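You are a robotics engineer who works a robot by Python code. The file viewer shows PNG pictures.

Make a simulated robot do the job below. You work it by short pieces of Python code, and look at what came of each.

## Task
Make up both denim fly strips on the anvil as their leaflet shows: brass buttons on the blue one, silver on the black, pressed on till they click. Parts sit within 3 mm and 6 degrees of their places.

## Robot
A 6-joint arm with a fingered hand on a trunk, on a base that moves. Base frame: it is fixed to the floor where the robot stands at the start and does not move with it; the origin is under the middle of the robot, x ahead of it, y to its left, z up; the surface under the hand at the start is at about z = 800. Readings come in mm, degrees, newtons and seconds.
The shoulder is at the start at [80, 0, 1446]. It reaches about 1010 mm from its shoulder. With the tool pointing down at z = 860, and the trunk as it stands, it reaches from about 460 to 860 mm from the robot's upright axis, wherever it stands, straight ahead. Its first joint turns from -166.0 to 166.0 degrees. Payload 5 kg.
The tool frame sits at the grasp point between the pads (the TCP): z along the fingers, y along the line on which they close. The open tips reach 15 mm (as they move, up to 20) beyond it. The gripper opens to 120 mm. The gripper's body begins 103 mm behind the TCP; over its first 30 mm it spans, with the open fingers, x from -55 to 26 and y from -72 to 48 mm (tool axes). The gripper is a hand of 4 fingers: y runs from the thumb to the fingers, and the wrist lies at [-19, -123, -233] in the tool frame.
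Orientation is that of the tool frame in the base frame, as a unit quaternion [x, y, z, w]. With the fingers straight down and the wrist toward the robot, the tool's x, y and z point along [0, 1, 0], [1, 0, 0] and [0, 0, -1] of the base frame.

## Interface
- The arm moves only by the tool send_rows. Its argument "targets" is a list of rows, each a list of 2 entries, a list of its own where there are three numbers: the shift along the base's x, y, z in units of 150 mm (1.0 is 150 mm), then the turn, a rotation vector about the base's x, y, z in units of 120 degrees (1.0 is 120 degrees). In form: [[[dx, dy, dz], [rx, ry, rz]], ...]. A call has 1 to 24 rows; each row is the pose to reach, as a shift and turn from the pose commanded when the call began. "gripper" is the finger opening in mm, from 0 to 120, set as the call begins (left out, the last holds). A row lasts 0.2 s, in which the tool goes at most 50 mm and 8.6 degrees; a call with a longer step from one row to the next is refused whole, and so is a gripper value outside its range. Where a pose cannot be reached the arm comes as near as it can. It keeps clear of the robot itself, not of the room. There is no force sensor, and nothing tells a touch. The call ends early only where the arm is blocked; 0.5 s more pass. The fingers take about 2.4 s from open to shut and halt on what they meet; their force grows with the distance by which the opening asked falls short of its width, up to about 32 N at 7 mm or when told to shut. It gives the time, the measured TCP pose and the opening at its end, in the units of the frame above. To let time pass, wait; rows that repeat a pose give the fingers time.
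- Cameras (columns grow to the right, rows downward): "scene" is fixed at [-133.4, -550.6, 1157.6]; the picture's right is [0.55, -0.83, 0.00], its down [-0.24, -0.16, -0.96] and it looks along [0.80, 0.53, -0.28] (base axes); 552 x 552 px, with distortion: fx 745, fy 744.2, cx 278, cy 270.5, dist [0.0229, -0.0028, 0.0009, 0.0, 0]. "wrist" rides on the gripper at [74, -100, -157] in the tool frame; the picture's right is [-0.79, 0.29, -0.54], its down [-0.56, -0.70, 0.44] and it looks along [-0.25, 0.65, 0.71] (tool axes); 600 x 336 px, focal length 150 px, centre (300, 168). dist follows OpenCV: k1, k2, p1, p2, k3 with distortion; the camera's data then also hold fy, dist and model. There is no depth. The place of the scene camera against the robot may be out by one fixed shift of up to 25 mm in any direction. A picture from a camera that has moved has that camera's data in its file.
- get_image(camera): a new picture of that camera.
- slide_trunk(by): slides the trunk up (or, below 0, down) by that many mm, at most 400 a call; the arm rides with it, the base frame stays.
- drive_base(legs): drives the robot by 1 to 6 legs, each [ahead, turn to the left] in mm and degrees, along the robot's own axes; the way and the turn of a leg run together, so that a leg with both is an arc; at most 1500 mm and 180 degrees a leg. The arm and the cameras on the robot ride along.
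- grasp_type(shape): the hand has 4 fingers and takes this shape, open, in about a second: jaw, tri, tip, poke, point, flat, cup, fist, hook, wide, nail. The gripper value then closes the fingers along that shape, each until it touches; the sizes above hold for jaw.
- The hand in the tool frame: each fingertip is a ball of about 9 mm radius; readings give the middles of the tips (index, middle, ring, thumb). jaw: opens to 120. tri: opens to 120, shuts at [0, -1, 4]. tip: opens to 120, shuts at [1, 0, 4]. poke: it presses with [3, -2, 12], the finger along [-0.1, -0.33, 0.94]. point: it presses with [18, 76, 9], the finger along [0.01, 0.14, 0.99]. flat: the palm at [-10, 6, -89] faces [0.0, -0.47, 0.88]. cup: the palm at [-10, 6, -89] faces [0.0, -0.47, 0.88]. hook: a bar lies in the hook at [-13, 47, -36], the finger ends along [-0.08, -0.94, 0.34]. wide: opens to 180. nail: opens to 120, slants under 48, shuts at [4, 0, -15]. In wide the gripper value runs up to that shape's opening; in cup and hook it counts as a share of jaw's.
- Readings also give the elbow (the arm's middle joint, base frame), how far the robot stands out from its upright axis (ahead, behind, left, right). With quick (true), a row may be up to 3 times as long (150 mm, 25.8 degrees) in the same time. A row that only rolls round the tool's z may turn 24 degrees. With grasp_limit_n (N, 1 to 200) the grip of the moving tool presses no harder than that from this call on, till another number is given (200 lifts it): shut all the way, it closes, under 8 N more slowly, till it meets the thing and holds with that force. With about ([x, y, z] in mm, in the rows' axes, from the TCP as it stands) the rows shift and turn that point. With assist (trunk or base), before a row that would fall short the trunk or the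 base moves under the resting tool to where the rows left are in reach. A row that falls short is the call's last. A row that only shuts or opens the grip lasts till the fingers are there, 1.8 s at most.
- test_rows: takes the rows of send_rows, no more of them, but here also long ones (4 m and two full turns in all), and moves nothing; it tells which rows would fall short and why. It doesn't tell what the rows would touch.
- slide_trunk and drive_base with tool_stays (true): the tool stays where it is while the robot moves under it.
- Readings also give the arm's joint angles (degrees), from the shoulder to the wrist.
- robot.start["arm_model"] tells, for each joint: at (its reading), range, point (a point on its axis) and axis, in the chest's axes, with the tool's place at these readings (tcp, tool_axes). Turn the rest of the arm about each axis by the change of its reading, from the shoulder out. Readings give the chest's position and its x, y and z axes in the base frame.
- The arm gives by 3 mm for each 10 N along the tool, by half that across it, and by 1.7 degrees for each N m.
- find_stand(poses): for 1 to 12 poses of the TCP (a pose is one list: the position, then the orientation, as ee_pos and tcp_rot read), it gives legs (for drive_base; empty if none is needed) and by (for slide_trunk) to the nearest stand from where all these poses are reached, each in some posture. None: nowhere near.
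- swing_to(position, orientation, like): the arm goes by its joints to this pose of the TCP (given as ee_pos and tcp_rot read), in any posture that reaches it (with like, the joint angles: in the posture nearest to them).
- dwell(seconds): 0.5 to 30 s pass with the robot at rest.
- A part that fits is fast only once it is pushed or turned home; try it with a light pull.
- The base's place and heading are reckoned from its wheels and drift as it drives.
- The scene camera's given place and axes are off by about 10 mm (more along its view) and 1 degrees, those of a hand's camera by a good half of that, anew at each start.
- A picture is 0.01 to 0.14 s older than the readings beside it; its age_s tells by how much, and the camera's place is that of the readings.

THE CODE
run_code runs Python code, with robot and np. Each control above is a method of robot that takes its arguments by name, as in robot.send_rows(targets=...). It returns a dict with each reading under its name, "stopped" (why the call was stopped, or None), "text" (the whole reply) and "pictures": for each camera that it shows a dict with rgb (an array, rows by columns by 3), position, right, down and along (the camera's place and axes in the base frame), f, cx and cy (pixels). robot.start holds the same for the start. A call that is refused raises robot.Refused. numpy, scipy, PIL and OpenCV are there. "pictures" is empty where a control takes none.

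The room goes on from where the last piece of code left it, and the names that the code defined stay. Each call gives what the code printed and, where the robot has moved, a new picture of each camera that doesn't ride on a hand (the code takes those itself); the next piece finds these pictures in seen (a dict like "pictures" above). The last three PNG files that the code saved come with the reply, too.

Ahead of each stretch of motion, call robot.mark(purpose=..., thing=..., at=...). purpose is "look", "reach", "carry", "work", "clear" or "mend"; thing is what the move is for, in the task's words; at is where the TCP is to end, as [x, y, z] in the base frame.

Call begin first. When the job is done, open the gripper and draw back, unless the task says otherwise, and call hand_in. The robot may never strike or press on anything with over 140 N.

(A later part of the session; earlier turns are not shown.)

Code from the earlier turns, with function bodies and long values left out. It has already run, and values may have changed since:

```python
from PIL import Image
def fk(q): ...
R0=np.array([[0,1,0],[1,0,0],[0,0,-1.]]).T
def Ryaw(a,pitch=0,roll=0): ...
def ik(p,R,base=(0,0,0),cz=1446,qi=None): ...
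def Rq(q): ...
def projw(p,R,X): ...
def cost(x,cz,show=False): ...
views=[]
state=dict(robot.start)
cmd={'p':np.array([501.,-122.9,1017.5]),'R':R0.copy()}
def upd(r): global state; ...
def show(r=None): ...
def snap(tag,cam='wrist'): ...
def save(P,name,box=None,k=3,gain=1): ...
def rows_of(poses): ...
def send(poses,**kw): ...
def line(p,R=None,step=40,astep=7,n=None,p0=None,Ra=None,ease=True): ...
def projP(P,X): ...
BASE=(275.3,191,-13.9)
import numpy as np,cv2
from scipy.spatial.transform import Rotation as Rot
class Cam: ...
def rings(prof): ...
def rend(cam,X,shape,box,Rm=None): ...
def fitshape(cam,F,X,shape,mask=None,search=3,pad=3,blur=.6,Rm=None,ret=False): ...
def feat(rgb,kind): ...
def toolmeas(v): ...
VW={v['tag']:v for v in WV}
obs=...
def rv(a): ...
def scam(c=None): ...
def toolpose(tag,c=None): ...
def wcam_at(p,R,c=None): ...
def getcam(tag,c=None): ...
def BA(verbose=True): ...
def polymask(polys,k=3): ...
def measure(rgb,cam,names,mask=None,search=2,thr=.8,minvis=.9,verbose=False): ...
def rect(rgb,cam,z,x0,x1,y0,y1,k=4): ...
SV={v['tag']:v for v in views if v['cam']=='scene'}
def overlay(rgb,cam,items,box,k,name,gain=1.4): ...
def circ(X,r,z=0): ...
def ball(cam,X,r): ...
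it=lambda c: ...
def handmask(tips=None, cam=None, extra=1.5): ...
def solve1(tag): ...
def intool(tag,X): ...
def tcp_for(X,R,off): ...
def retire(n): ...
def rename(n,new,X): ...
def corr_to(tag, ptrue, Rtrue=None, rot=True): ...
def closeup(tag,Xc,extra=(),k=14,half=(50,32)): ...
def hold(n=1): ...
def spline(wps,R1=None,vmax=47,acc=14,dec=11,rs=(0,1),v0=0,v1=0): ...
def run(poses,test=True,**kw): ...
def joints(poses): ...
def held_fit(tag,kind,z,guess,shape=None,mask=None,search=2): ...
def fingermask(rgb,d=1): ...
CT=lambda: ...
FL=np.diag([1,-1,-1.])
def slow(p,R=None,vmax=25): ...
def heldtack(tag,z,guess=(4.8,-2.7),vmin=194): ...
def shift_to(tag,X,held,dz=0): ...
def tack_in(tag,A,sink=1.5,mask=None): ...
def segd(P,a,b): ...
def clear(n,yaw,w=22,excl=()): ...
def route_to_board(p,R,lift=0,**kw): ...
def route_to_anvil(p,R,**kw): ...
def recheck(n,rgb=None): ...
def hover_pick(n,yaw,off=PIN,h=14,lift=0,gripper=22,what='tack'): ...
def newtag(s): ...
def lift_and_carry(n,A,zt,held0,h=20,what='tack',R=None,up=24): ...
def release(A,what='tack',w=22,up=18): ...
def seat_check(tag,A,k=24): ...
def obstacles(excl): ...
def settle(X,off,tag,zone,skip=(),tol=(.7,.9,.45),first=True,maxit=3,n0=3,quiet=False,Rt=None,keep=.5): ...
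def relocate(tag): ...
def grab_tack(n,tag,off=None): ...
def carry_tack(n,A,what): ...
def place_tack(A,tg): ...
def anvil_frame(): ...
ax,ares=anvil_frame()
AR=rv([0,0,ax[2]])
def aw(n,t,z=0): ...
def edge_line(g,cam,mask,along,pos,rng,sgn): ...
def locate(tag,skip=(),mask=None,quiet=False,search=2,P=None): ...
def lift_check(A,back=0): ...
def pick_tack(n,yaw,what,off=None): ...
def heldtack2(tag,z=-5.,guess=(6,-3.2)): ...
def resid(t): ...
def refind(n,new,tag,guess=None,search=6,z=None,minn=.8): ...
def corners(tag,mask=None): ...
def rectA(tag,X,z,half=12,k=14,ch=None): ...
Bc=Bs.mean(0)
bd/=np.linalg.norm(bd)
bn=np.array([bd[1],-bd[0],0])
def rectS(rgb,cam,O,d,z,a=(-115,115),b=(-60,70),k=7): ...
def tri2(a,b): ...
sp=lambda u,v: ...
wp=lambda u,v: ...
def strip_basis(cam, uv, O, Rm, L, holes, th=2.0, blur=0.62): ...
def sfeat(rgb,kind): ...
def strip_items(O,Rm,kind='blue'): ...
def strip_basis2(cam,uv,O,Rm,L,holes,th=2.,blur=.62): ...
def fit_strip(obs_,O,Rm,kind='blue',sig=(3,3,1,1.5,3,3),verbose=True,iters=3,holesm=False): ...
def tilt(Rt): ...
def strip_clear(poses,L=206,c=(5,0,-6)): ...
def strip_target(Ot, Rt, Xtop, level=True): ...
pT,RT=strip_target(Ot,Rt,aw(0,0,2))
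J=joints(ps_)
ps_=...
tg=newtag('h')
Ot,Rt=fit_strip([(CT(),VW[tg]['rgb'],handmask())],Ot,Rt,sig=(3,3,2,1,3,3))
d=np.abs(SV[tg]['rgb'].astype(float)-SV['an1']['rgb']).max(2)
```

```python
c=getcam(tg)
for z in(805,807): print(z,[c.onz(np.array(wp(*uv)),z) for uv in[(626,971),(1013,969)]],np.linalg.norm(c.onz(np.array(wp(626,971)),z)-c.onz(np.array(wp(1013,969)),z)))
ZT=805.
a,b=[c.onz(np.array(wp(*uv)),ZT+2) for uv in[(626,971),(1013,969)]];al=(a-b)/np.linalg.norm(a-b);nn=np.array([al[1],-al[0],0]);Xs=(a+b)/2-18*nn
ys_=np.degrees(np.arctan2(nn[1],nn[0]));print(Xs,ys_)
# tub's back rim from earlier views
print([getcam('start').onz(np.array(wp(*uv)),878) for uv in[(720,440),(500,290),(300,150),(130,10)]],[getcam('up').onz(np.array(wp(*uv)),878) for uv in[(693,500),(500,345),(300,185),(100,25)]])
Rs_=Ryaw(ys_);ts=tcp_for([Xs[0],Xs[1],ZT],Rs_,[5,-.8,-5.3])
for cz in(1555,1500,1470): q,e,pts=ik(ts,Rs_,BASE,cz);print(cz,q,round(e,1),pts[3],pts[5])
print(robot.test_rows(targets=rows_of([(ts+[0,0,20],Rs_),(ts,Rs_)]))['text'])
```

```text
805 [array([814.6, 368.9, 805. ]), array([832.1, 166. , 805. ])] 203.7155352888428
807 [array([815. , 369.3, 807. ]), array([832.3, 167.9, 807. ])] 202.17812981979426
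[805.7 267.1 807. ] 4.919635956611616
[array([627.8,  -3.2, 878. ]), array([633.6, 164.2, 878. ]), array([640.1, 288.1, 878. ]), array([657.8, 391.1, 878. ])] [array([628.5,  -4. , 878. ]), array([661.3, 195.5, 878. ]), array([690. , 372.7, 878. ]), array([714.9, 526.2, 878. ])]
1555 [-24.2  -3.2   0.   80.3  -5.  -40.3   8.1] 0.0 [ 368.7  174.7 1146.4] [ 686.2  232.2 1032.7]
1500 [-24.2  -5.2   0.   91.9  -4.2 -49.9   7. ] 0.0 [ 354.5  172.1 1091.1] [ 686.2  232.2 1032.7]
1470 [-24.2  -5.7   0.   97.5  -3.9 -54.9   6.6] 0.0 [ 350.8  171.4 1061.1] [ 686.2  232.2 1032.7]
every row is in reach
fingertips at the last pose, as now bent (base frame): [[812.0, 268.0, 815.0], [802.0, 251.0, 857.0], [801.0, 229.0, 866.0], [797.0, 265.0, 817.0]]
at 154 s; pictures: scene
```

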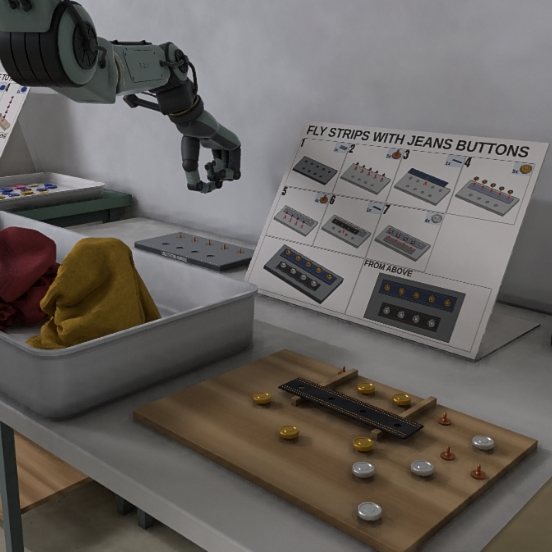

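```python
import inspect
Sx=snap('cur','scene');Wx=snap('curw')
save(Sx,'a.png',k=2,gain=1.3);save(Wx,'b.png',k=3,gain=1.3)
save(Sx,'c.png',box=(130,250,330,400),k=7,gain=1.5)
print(Xs,ys_,ts,Rs_,FL)
```

```text
[805.7 267.1 807. ] 4.919635956611616 [806.9 262.2 799.7] [[-0.1  1.   0. ]
 [ 1.   0.1  0. ]
 [ 0.   0.  -1. ]] [[ 1.  0.  0.]
 [ 0. -1.  0.]
 [ 0.  0. -1.]]
at 154 s; pictures: a.png, b.png, c.png
```

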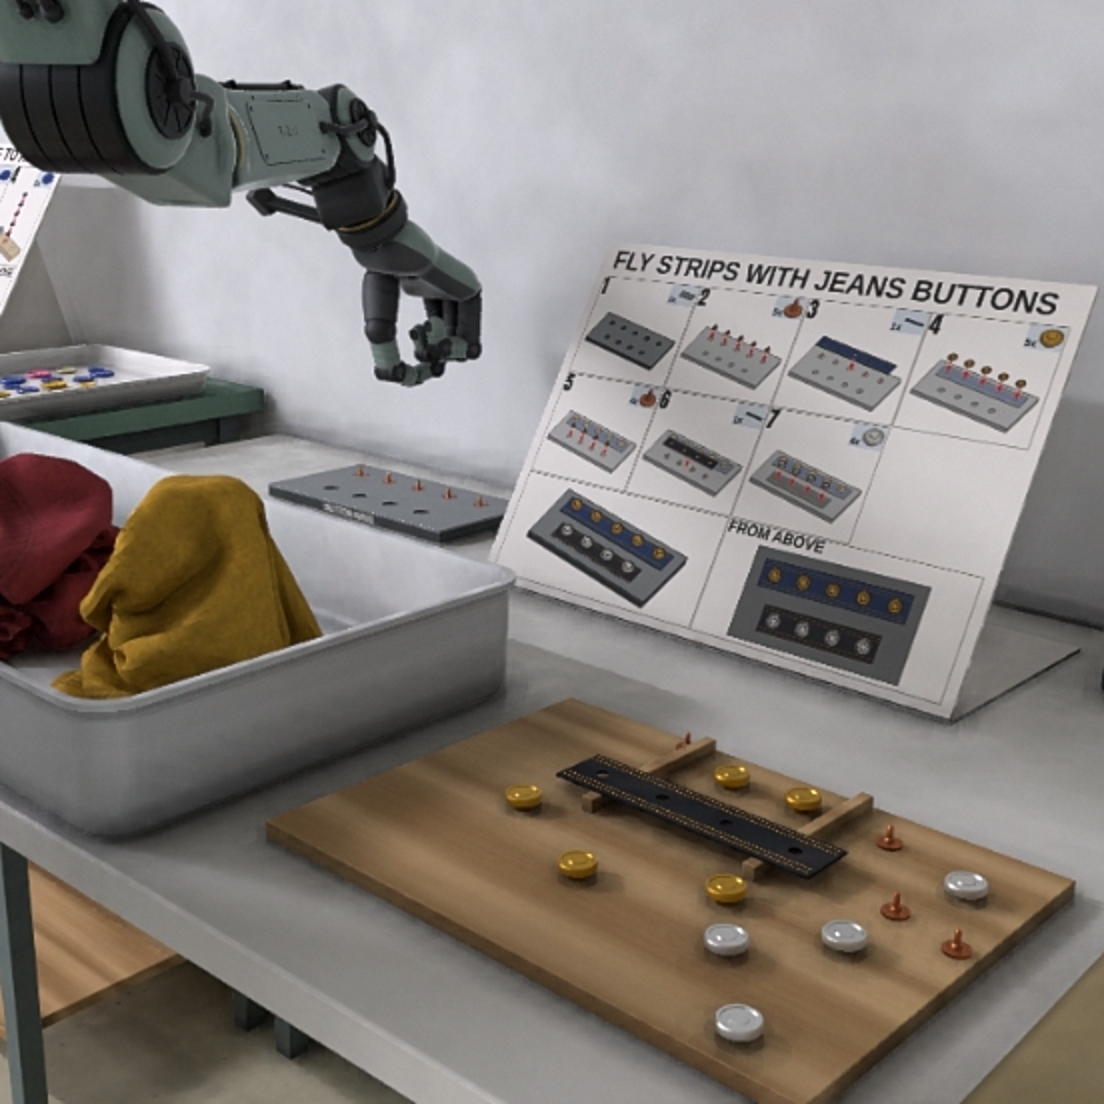

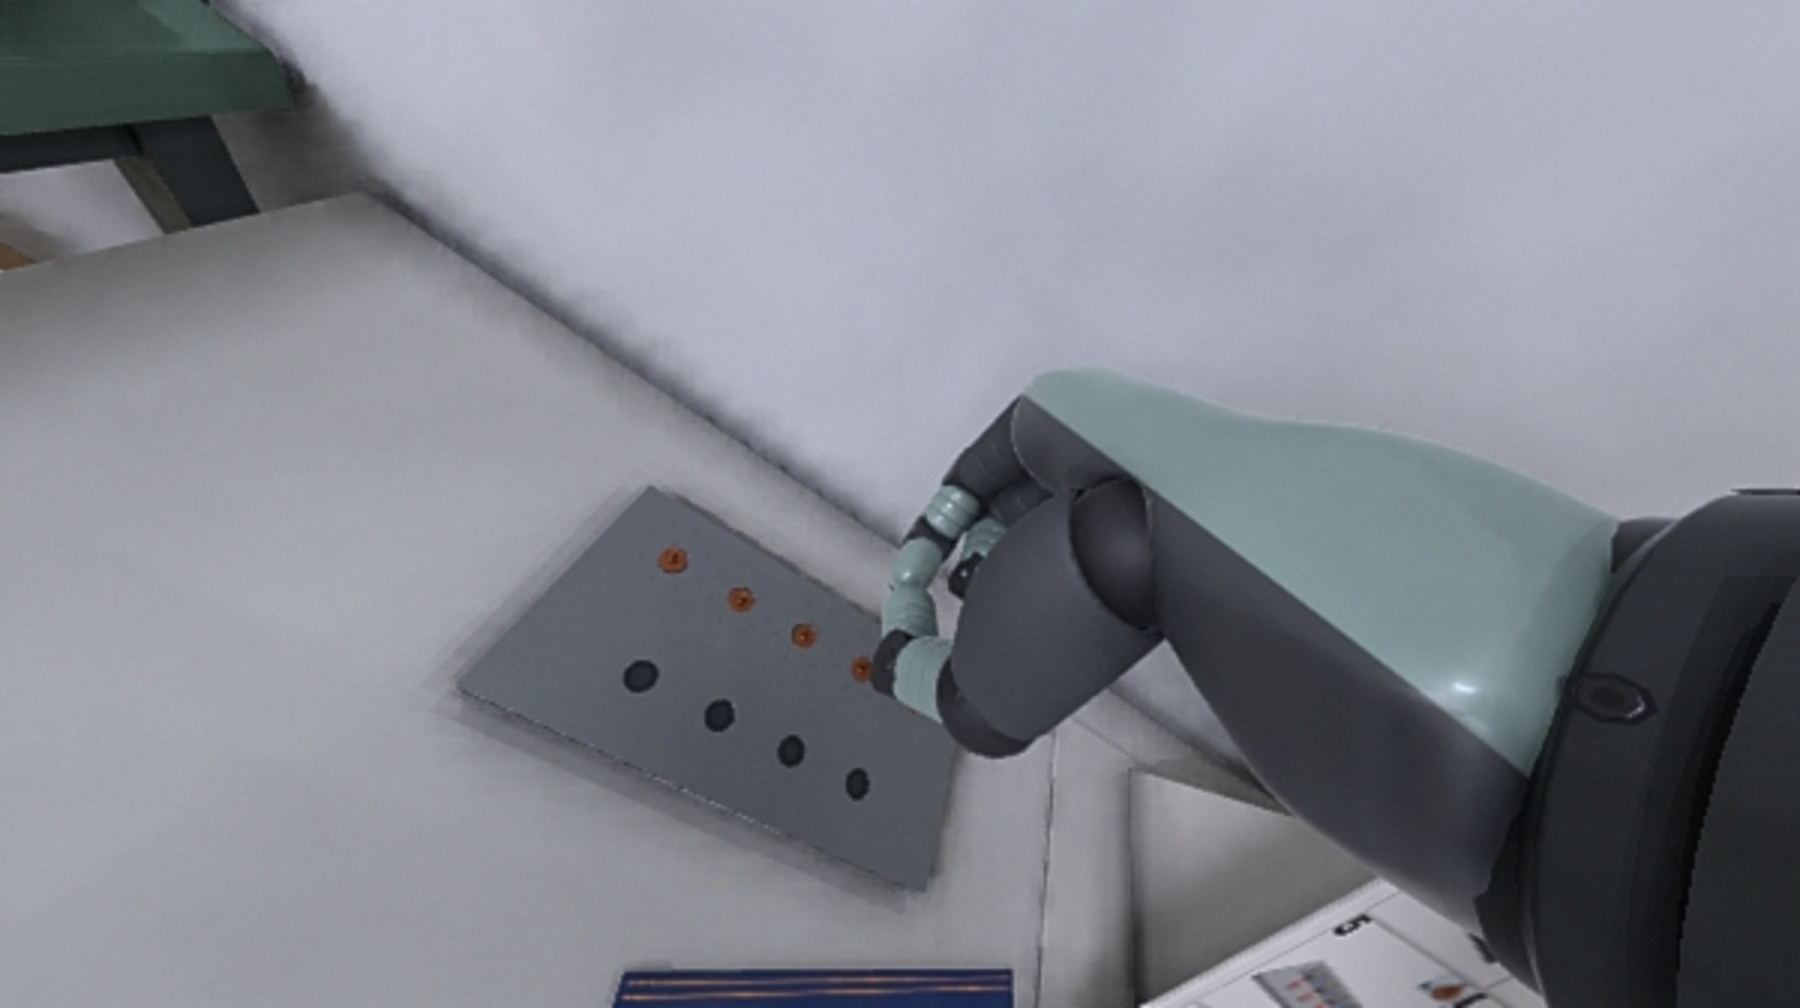

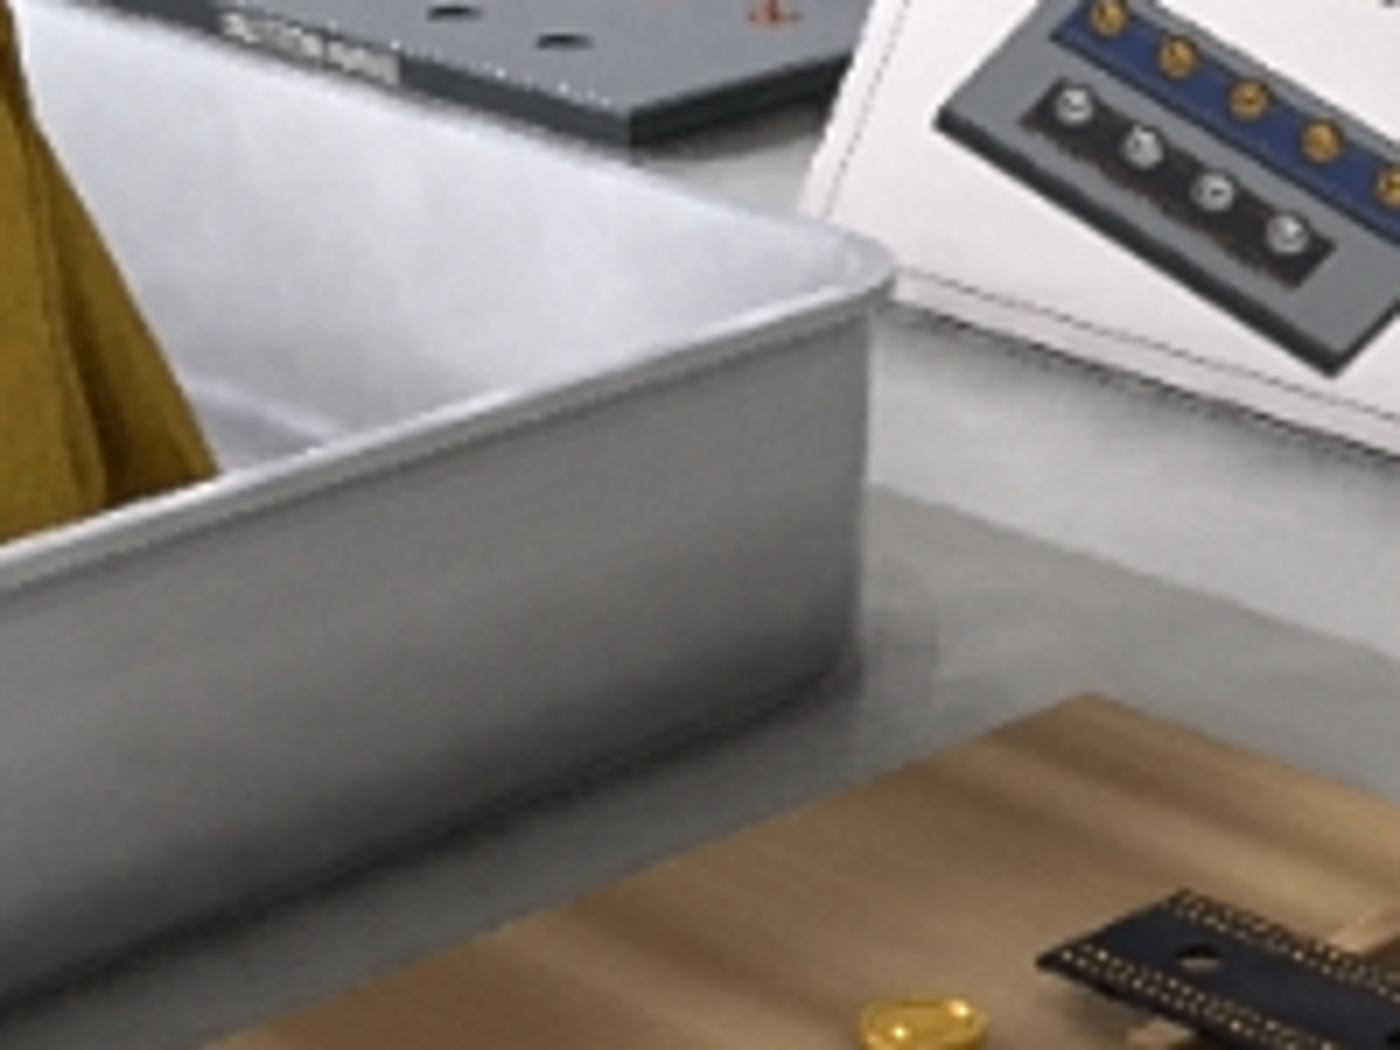

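```python
def gv(tag,cam): return [v for v in views if v['tag']==tag and v['cam']==cam][-1]
ims=[]
for t in ['s_45','g_47','l_48','s_50','l_51']:
    v=gv(t,'scene');u,w_=scam().proj(np.array(v['st']['ee_pos'])).astype(int)
    a=v['rgb'][w_-35:w_+20,u-70:u+60];ims.append(np.array(Image.fromarray(np.clip(a*1.5,0,255).astype(np.uint8)).resize((130*7,55*7),Image.BICUBIC)))
Image.fromarray(np.vstack([np.hstack(ims[1:3]),np.hstack(ims[3:5])])).save('a.png')
ims=[]
for t in ['g_47','l_48','s_50','l_51']:
    a=gv(t,'wrist')['rgb'][130:260,210:390];ims.append(np.array(Image.fromarray(np.clip(a*1.5,0,255).astype(np.uint8)).resize((900,650),Image.BICUBIC)))
Image.fromarray(np.vstack([np.hstack(ims[:2]),np.hstack(ims[2:])])).save('b.png')
```

```text
at 154 s; pictures: a.png, b.png
```

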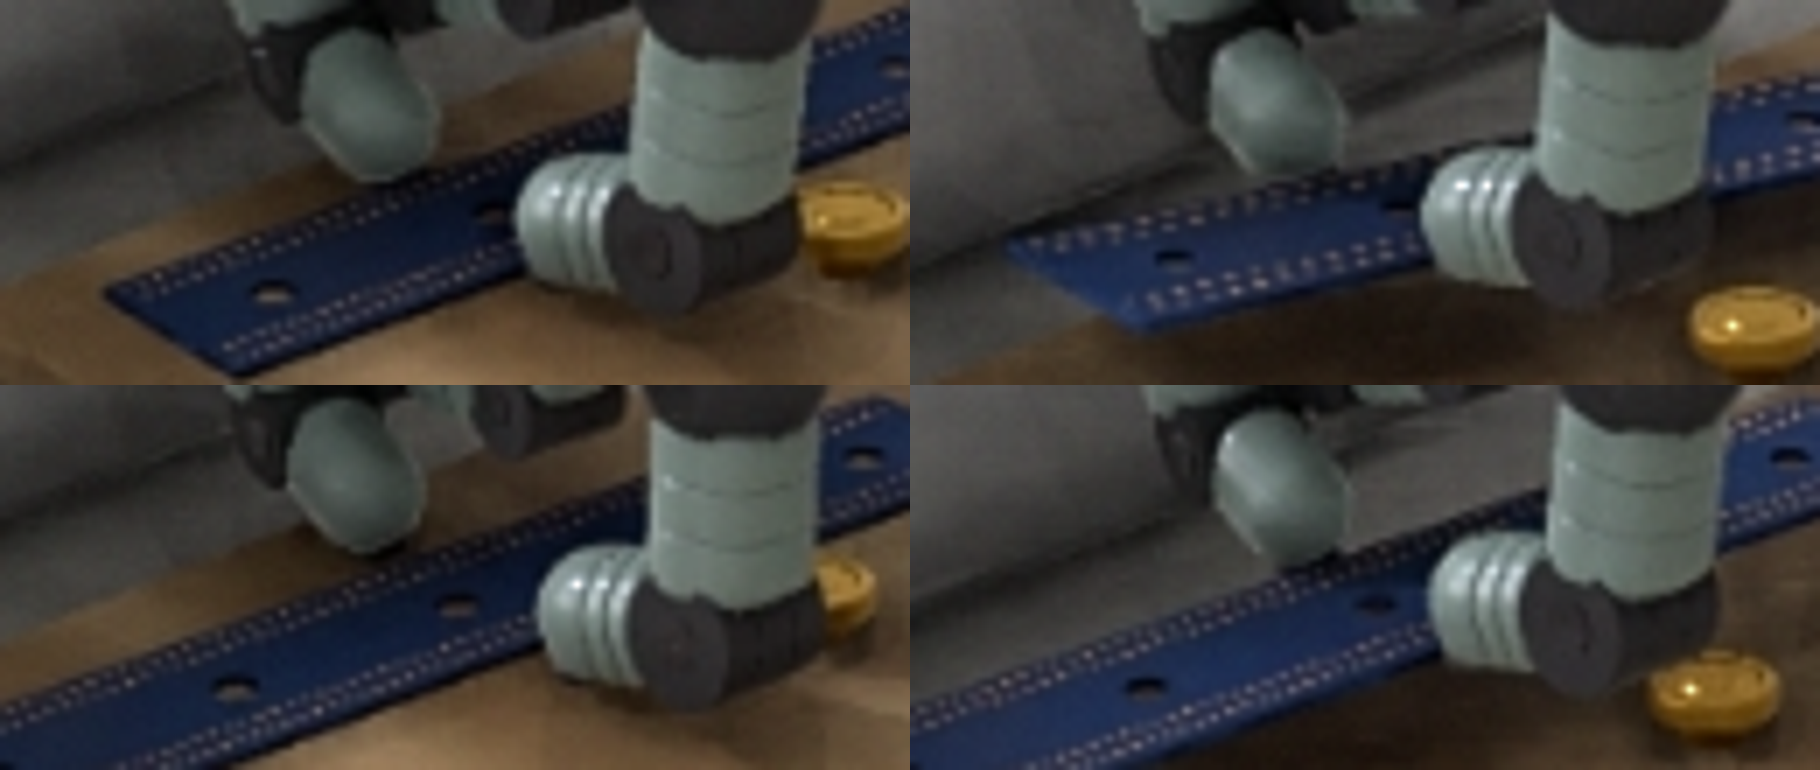

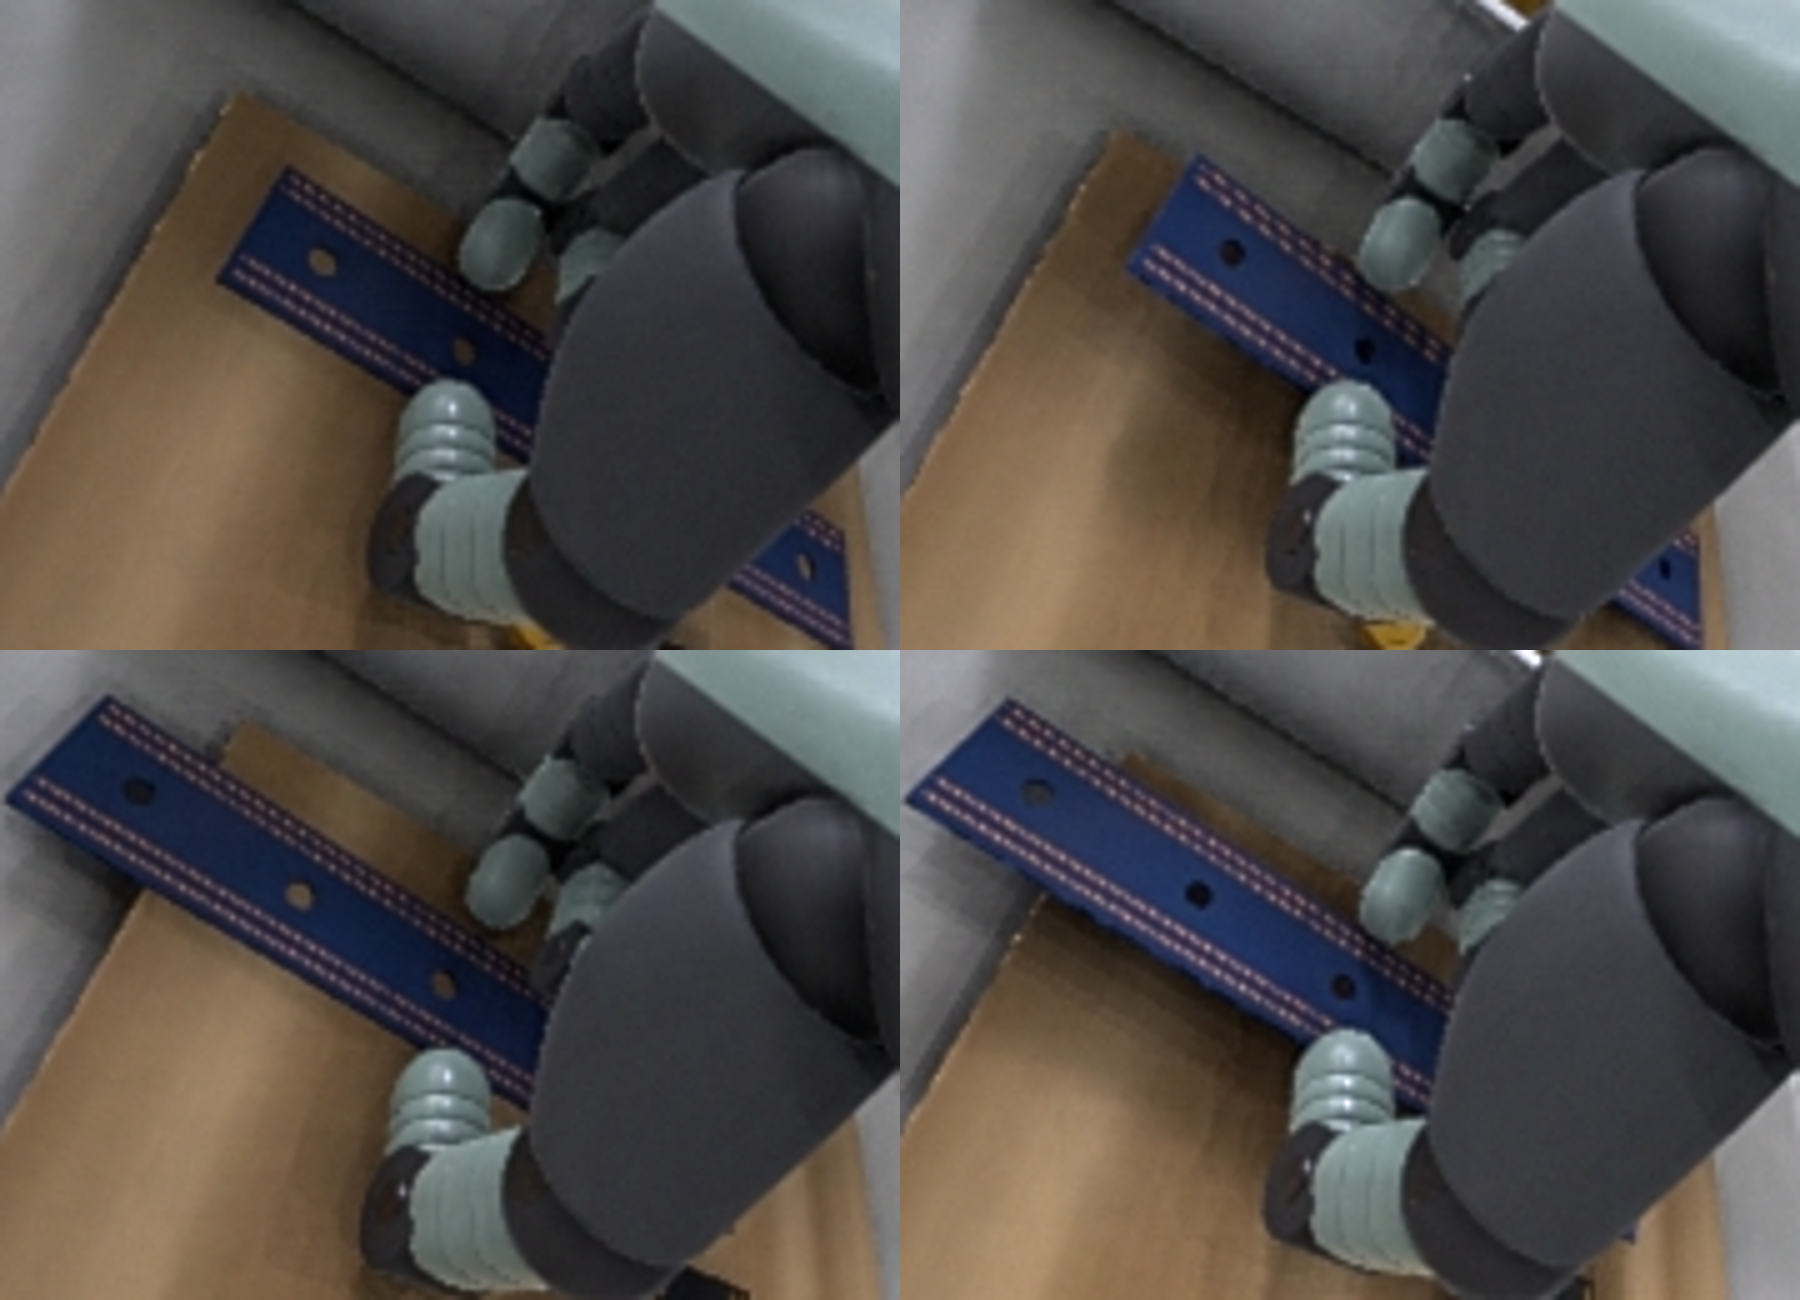

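```python
robot.mark(purpose='mend',thing='blue fly strip',at=[807,262,798])
ps_=spline([[ts[0],ts[1],912]],Rs_,vmax=45,acc=16,dec=12)
print(len(ps_))
run(ps_,gripper=38,grasp_limit_n=200)
r=upd(robot.slide_trunk(by=-88));cmd['p']=cmd['p']+[0,0,-88];show(r)
locate('B2h')
save(VW['B2h'],'b.png',box=(180,100,440,290),k=6,gain=1.4)
print(cmd['p'])
```

```text
8
t 157.3 p [806.1, 262.9, 824.7] rv [ 0.1 -0.2  4.8] w 37.1 q [-24.4, -6.3, 0.0, 102.6, -4.0, -59.4, 6.6] elb [348.8, 172.4, 1058.3] cz [276.2, 191.7, 1466.8] base [279.5, 191.6, -13.9] stop None
B2h n 4 rms 0.09 p [806.34 262.86 825.  ] err [-0.61  0.71  1.  ] [ 0.02 -0.23 -0.11] w 37.1 tips [3.1, 28.1, -14.6] [3.1, -29.6, -17.0]
[806.9 262.2 824. ]
at 157 s; pictures: scene, b.png
```

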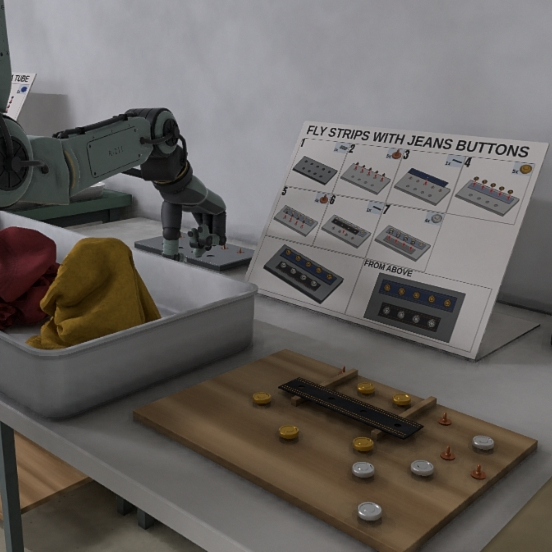

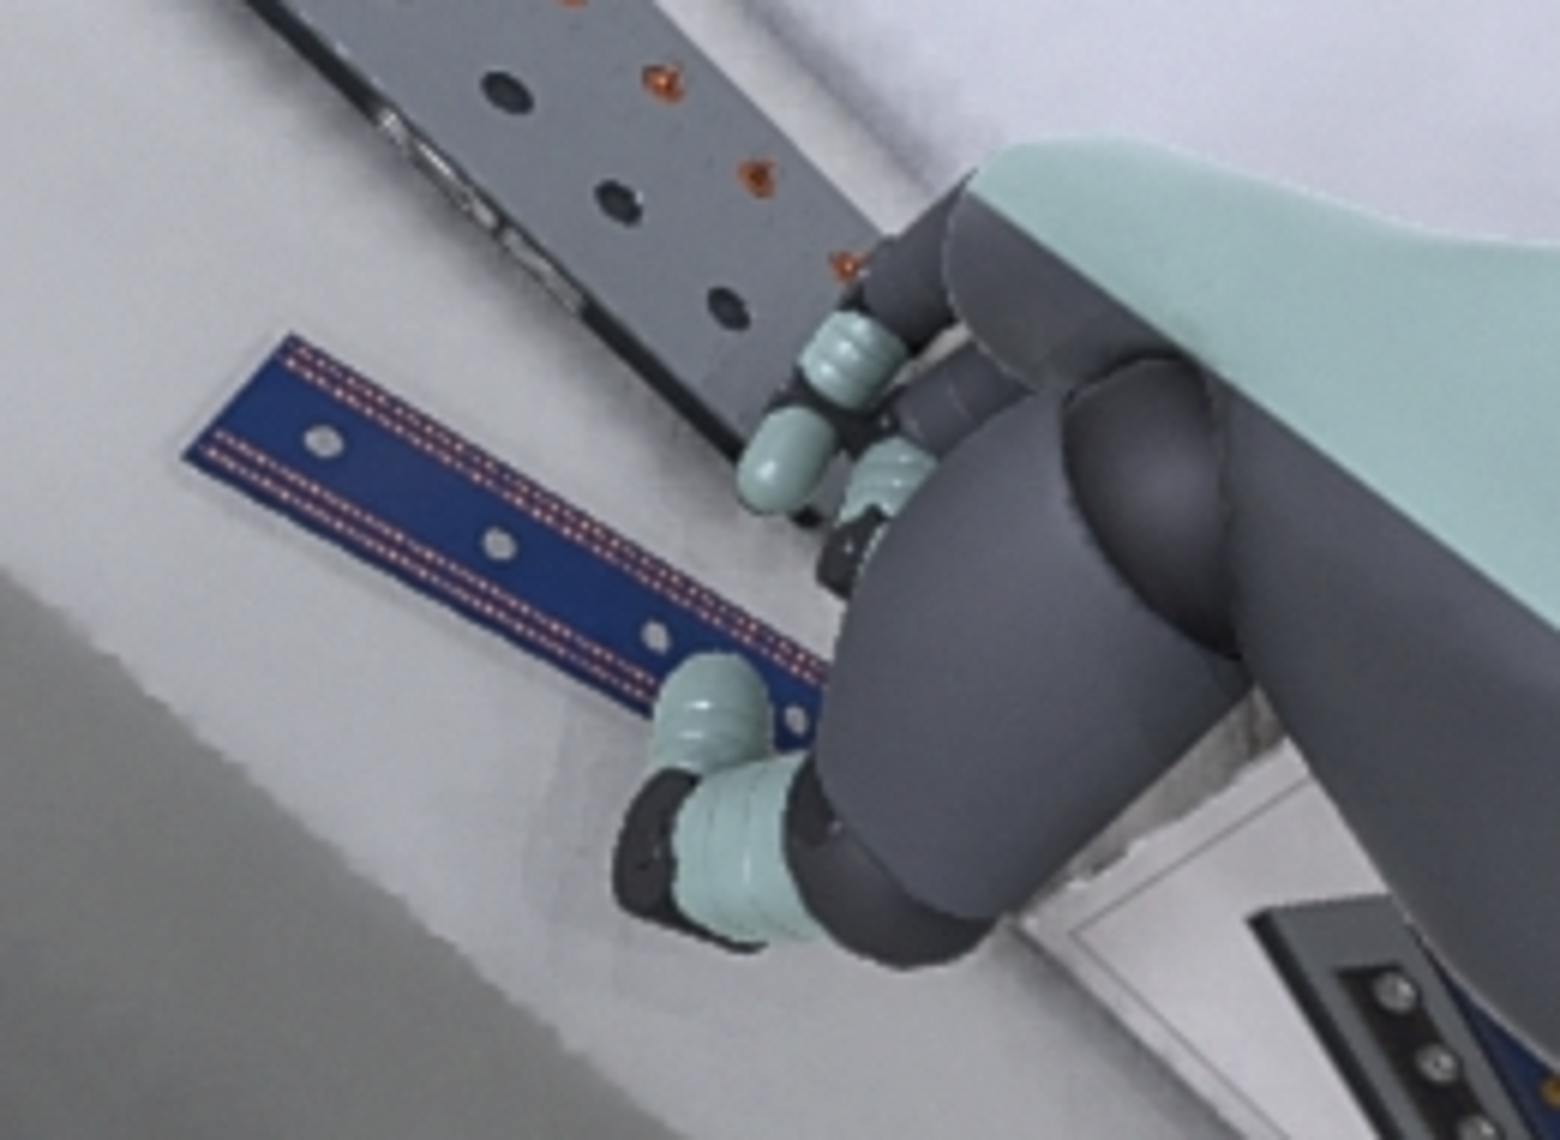

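```python
if 'curw' not in VW: locate('curw',P=Wx)
m=handmask(VW['B2h']['st']['fingertips'])
Rm0=Rs_@FL
O0=np.array([805.7,267.1,805.])
o1=[(getcam('B2h'),VW['B2h']['rgb'],m)]
o2=o1+[(getcam('curw'),VW['curw']['rgb'],None)]
for o in(o1,o2):
    O,Rm=fit_strip(o,O0,Rm0,sig=(5,5,5,.05,.05,3),iters=4);print(O,np.degrees(np.arctan2(Rm[1,0],Rm[0,0]))-90)
overlay(VW['B2h']['rgb'],getcam('B2h'),strip_items(O,Rm)+[(aw(np.array([-88,-88]),np.array([-120,120]),z),c) for z,c in((0,(255,0,0)),(-10,(0,255,255)),(-12,(255,255,0)))],(200,100,340,240),10,'b.png')
print(obs['B2h'].keys(),resid('B2h'))
```

```text
curw n 7 rms 0.08 p [950.45 339.49 913.94] err [143.5   77.33  89.94] [  0.2   -0.01 -11.77] w 0.1 tips [4.8, 5.9, -13.6] [2.8, -9.2, -16.0]
strip fit d [-2.25, -0.89, -4.98, 0.15, 0.02, 0.02] rms 8.4 sd [0.05, 0.1, 0.17, 0.05, 0.05, 0.04]
[806.8 264.9 800. ] 4.9378939480152155
strip fit d [-2.44, 0.95, -1.71, 0.39, -0.11, -0.02] rms 9.1 sd [0.04, 0.01, 0.04, 0.05, 0.03, 0.01]
[805.  264.6 803.3] 4.903773460678181
dict_keys(['A9', 'A8', 'A6', 'A7']) {'A9': [0.02, 0.01], 'A8': [0.22, 0.03], 'A6': [-0.05, -0.04], 'A7': [-0.1, -0.01]}
at 157 s; pictures: b.png
```

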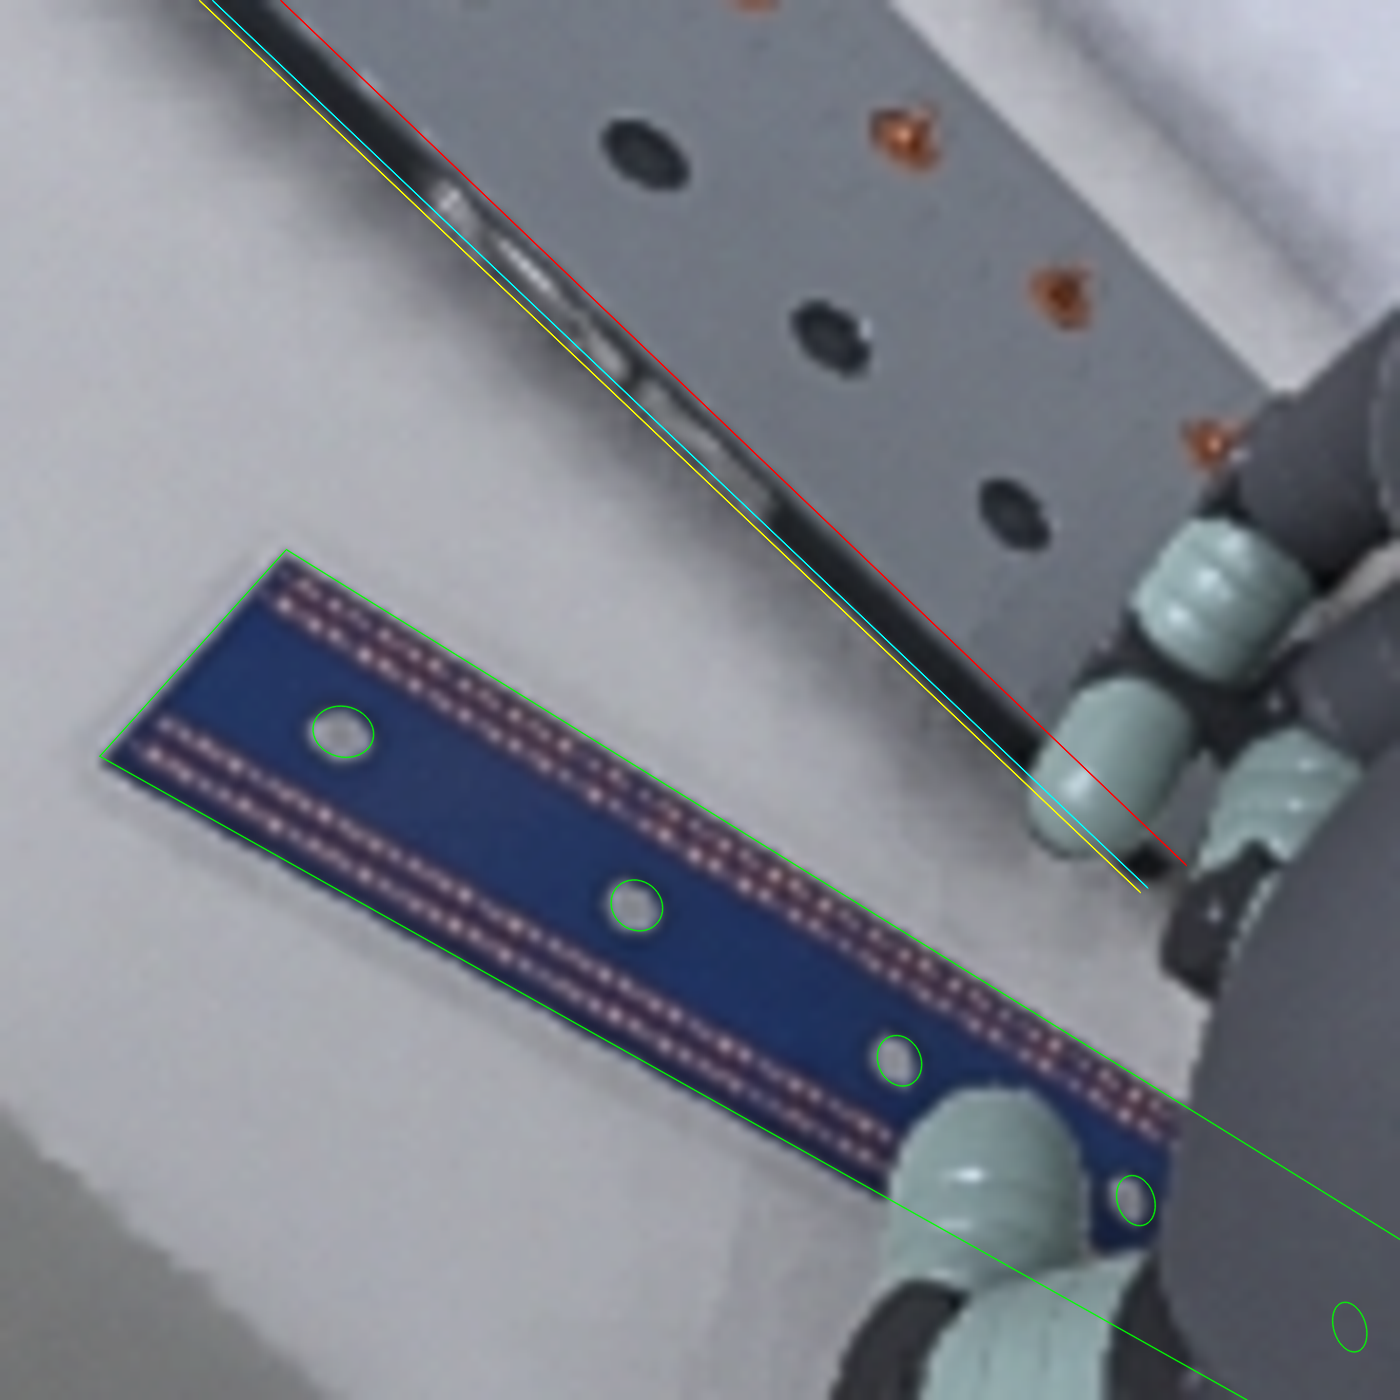

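```python
print(Bc,bd,bn)
for t,Oc in(('Bh',None),('s_45',None),('s_50',None)):
    v=VW[t];p,R=toolpose(t)
    if t=='s_50': O0=p+R@[4,0,-7]
    else: O0=np.r_[Bc[:2],812.]
    Rb=np.array([[bd[0],-bd[1],0],[bd[1],bd[0],0],[0,0,1.]])
    if t=='s_50': Rb=R@FL
    try:
        O,Rm=fit_strip([(getcam(t),v['rgb'],handmask(v['st']['fingertips']))],O0,Rb,sig=(5,5,5,.05,.05,3),iters=4);print(t,O,R.T@(O-p),p,v['cmd'][0])
    except Exception as e: print(t,e)
```

```text
[486.8 -83.2 811.3] [ 1.  -0.2  0. ] [-0.2 -1.   0. ]
strip fit d [0.05, 0.57, -0.61, -0.04, -0.05, -0.06] rms 5.5 sd [0.11, 0.14, 0.22, 0.05, 0.05, 0.05]
Bh [487.  -82.6 811.4] [-31.8   5.6  12.9] [454.7 -80.7 824.1] [455.1 -82.6 822.6]
strip fit d [-0.26, 0.3, 0.01, -0.04, -0.05, -0.0] rms 5.3 sd [0.11, 0.11, 0.17, 0.05, 0.05, 0.04]
s_45 [486.6 -82.8 812. ] [-42.8  -0.5  -6.5] [445.2 -72.3 805.5] [446.2 -73.8 803.8]
strip fit d [2.41, -1.81, -1.52, 0.06, 0.0, -0.18] rms 5.6 sd [0.08, 0.15, 0.23, 0.05, 0.05, 0.05]
s_50 [440.5 -76.4 810.3] [ 6.4  1.8 -5.5] [446.3 -79.6 804.8] [445.5 -79.7 802.7]
at 157 s; pictures: none, as the robot has not moved
```

```python
Xs=np.array([806.1,264.8,801.]);off=np.array([4.3,-1.,-5.3])
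d=shift_to('B2h',Xs,off);p=cmd['p']+d;print(d,p)
send(line(p+[0,0,3],n=3,ease=True)+[(p,cmd['R'])]);tg=newtag('s');locate(tg);show(state)
def stool(tg,O=(4.3,-1,-7.3),Rm=None,kind='blue',sig=(3,3,1.5,1.5,3,3),**kw):
    v=VW[tg];m=handmask(v['st']['fingertips'])
    Ot,Rt=fit_strip([(CT(),v['rgb'],m)],np.array(O,float),FL if Rm is None else Rm,kind,sig=sig,**kw)
    print('strip in tool',Ot.round(2).tolist(),tilt(Rt));overlay(v['rgb'],CT(),strip_items(Ot,Rt,kind),(195,120,395,270),7,'b.png');return Ot,Rt
Ot,Rt=stool(tg,sig=(3,3,2,.1,.1,3))
```

```text
[  1.1  -2.3 -29.3] [808.1 259.9 794.7]
s_53 n 4 rms 0.04 p [807.73 261.47 797.22] err [-0.36  1.58  2.51] [ 0.03 -0.66 -0.01] w 36.7 tips [2.4, 26.3, -14.3] [3.1, -29.6, -17.0]
t 158.6 p [807.2, 261.9, 797.0] rv [ 0.  -0.6  4.9] w 36.7 q [-24.1, -6.0, 0.0, 97.5, -4.0, -54.0, 6.5] elb [350.6, 172.4, 1056.8] cz [275.8, 192.4, 1467.0] base [279.4, 191.6, -13.9] stop None
strip fit d [-0.72, -0.09, -3.61, 0.77, 0.05, 0.08] rms 8.0 sd [0.05, 0.11, 0.17, 0.08, 0.09, 0.06]
strip in tool [3.58, -0.91, -3.69] [0.77, -0.05, -0.08]
at 159 s; pictures: scene, b.png
```

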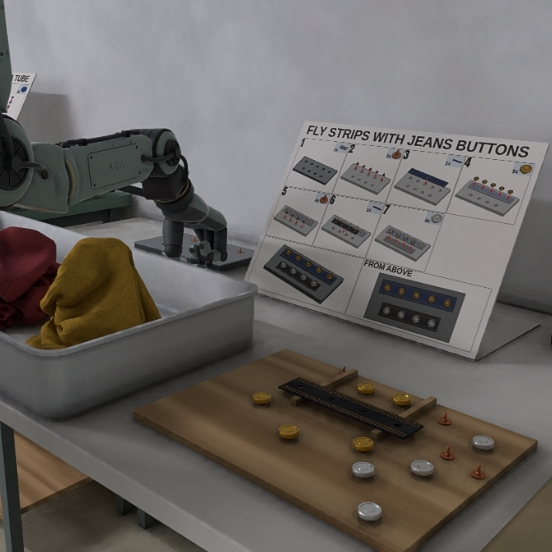

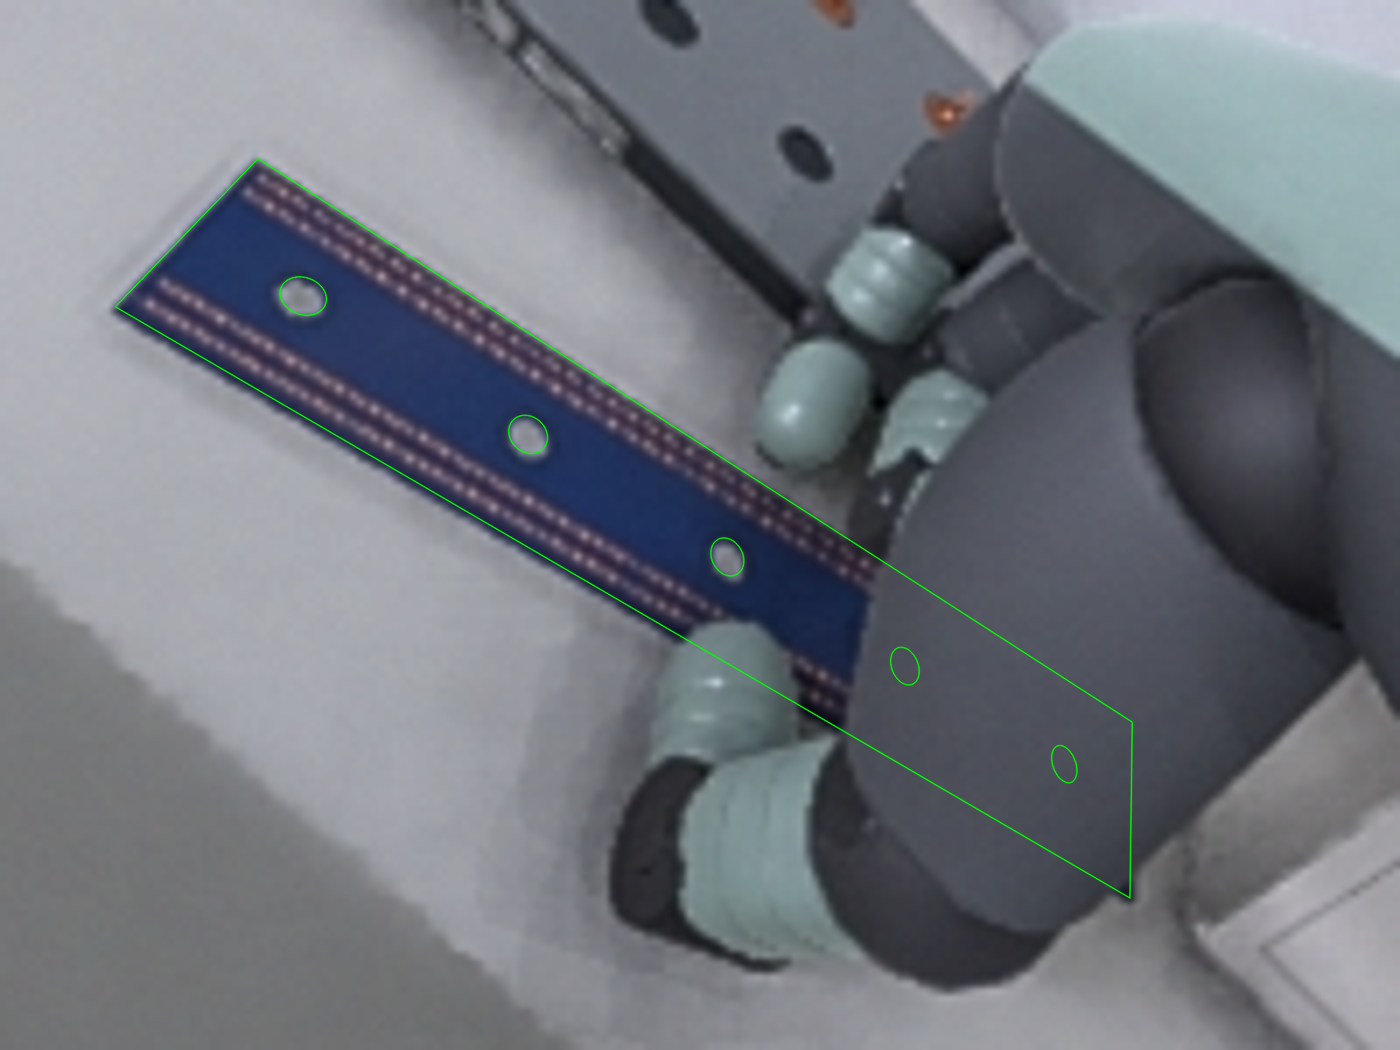

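```python
print(intool(tg,aw(-88,np.array([-100.]))[0]),intool(tg,aw(-88,np.array([-80.]))[0]))
d=Rs_@[-.6,-11,0]+[0,0,-1.3];p=cmd['p']+d
send([(cmd['p']+d*[s,s,z],cmd['R']) for s,z in((.25,.5),(.55,1),(.85,1),(1,1))]);tg=newtag('s');locate(tg);show(state)
Ot,Rt=stool(tg,O=(4.3,2,-6.3),sig=(3,4,2,.1,.1,3))
```

```text
[ -7.3  50.7 -17. ] [ 12.2  55.1 -16.9]
s_54 n 4 rms 0.06 p [798.8  258.97 795.61] err [1.61 0.62 2.21] [ 0.02 -0.34 -0.05] w 40.0 tips [3.0, 30.2, -13.5] [3.1, -29.6, -17.0]
t 159.9 p [799.8, 258.7, 795.3] rv [ 0.  -0.3  4.8] w 40.0 q [-24.1, -7.3, 0.0, 98.7, -4.0, -54.1, 6.7] elb [342.0, 171.6, 1058.9] cz [277.5, 191.8, 1467.8] base [279.5, 191.6, -13.9] stop None
strip fit d [1.04, -4.23, -1.35, 0.63, 0.06, -1.16] rms 7.7 sd [0.06, 0.13, 0.19, 0.09, 0.09, 0.07]
strip in tool [5.34, 6.23, -4.95] [0.63, -0.06, 1.16]
at 160 s; pictures: scene, b.png
```

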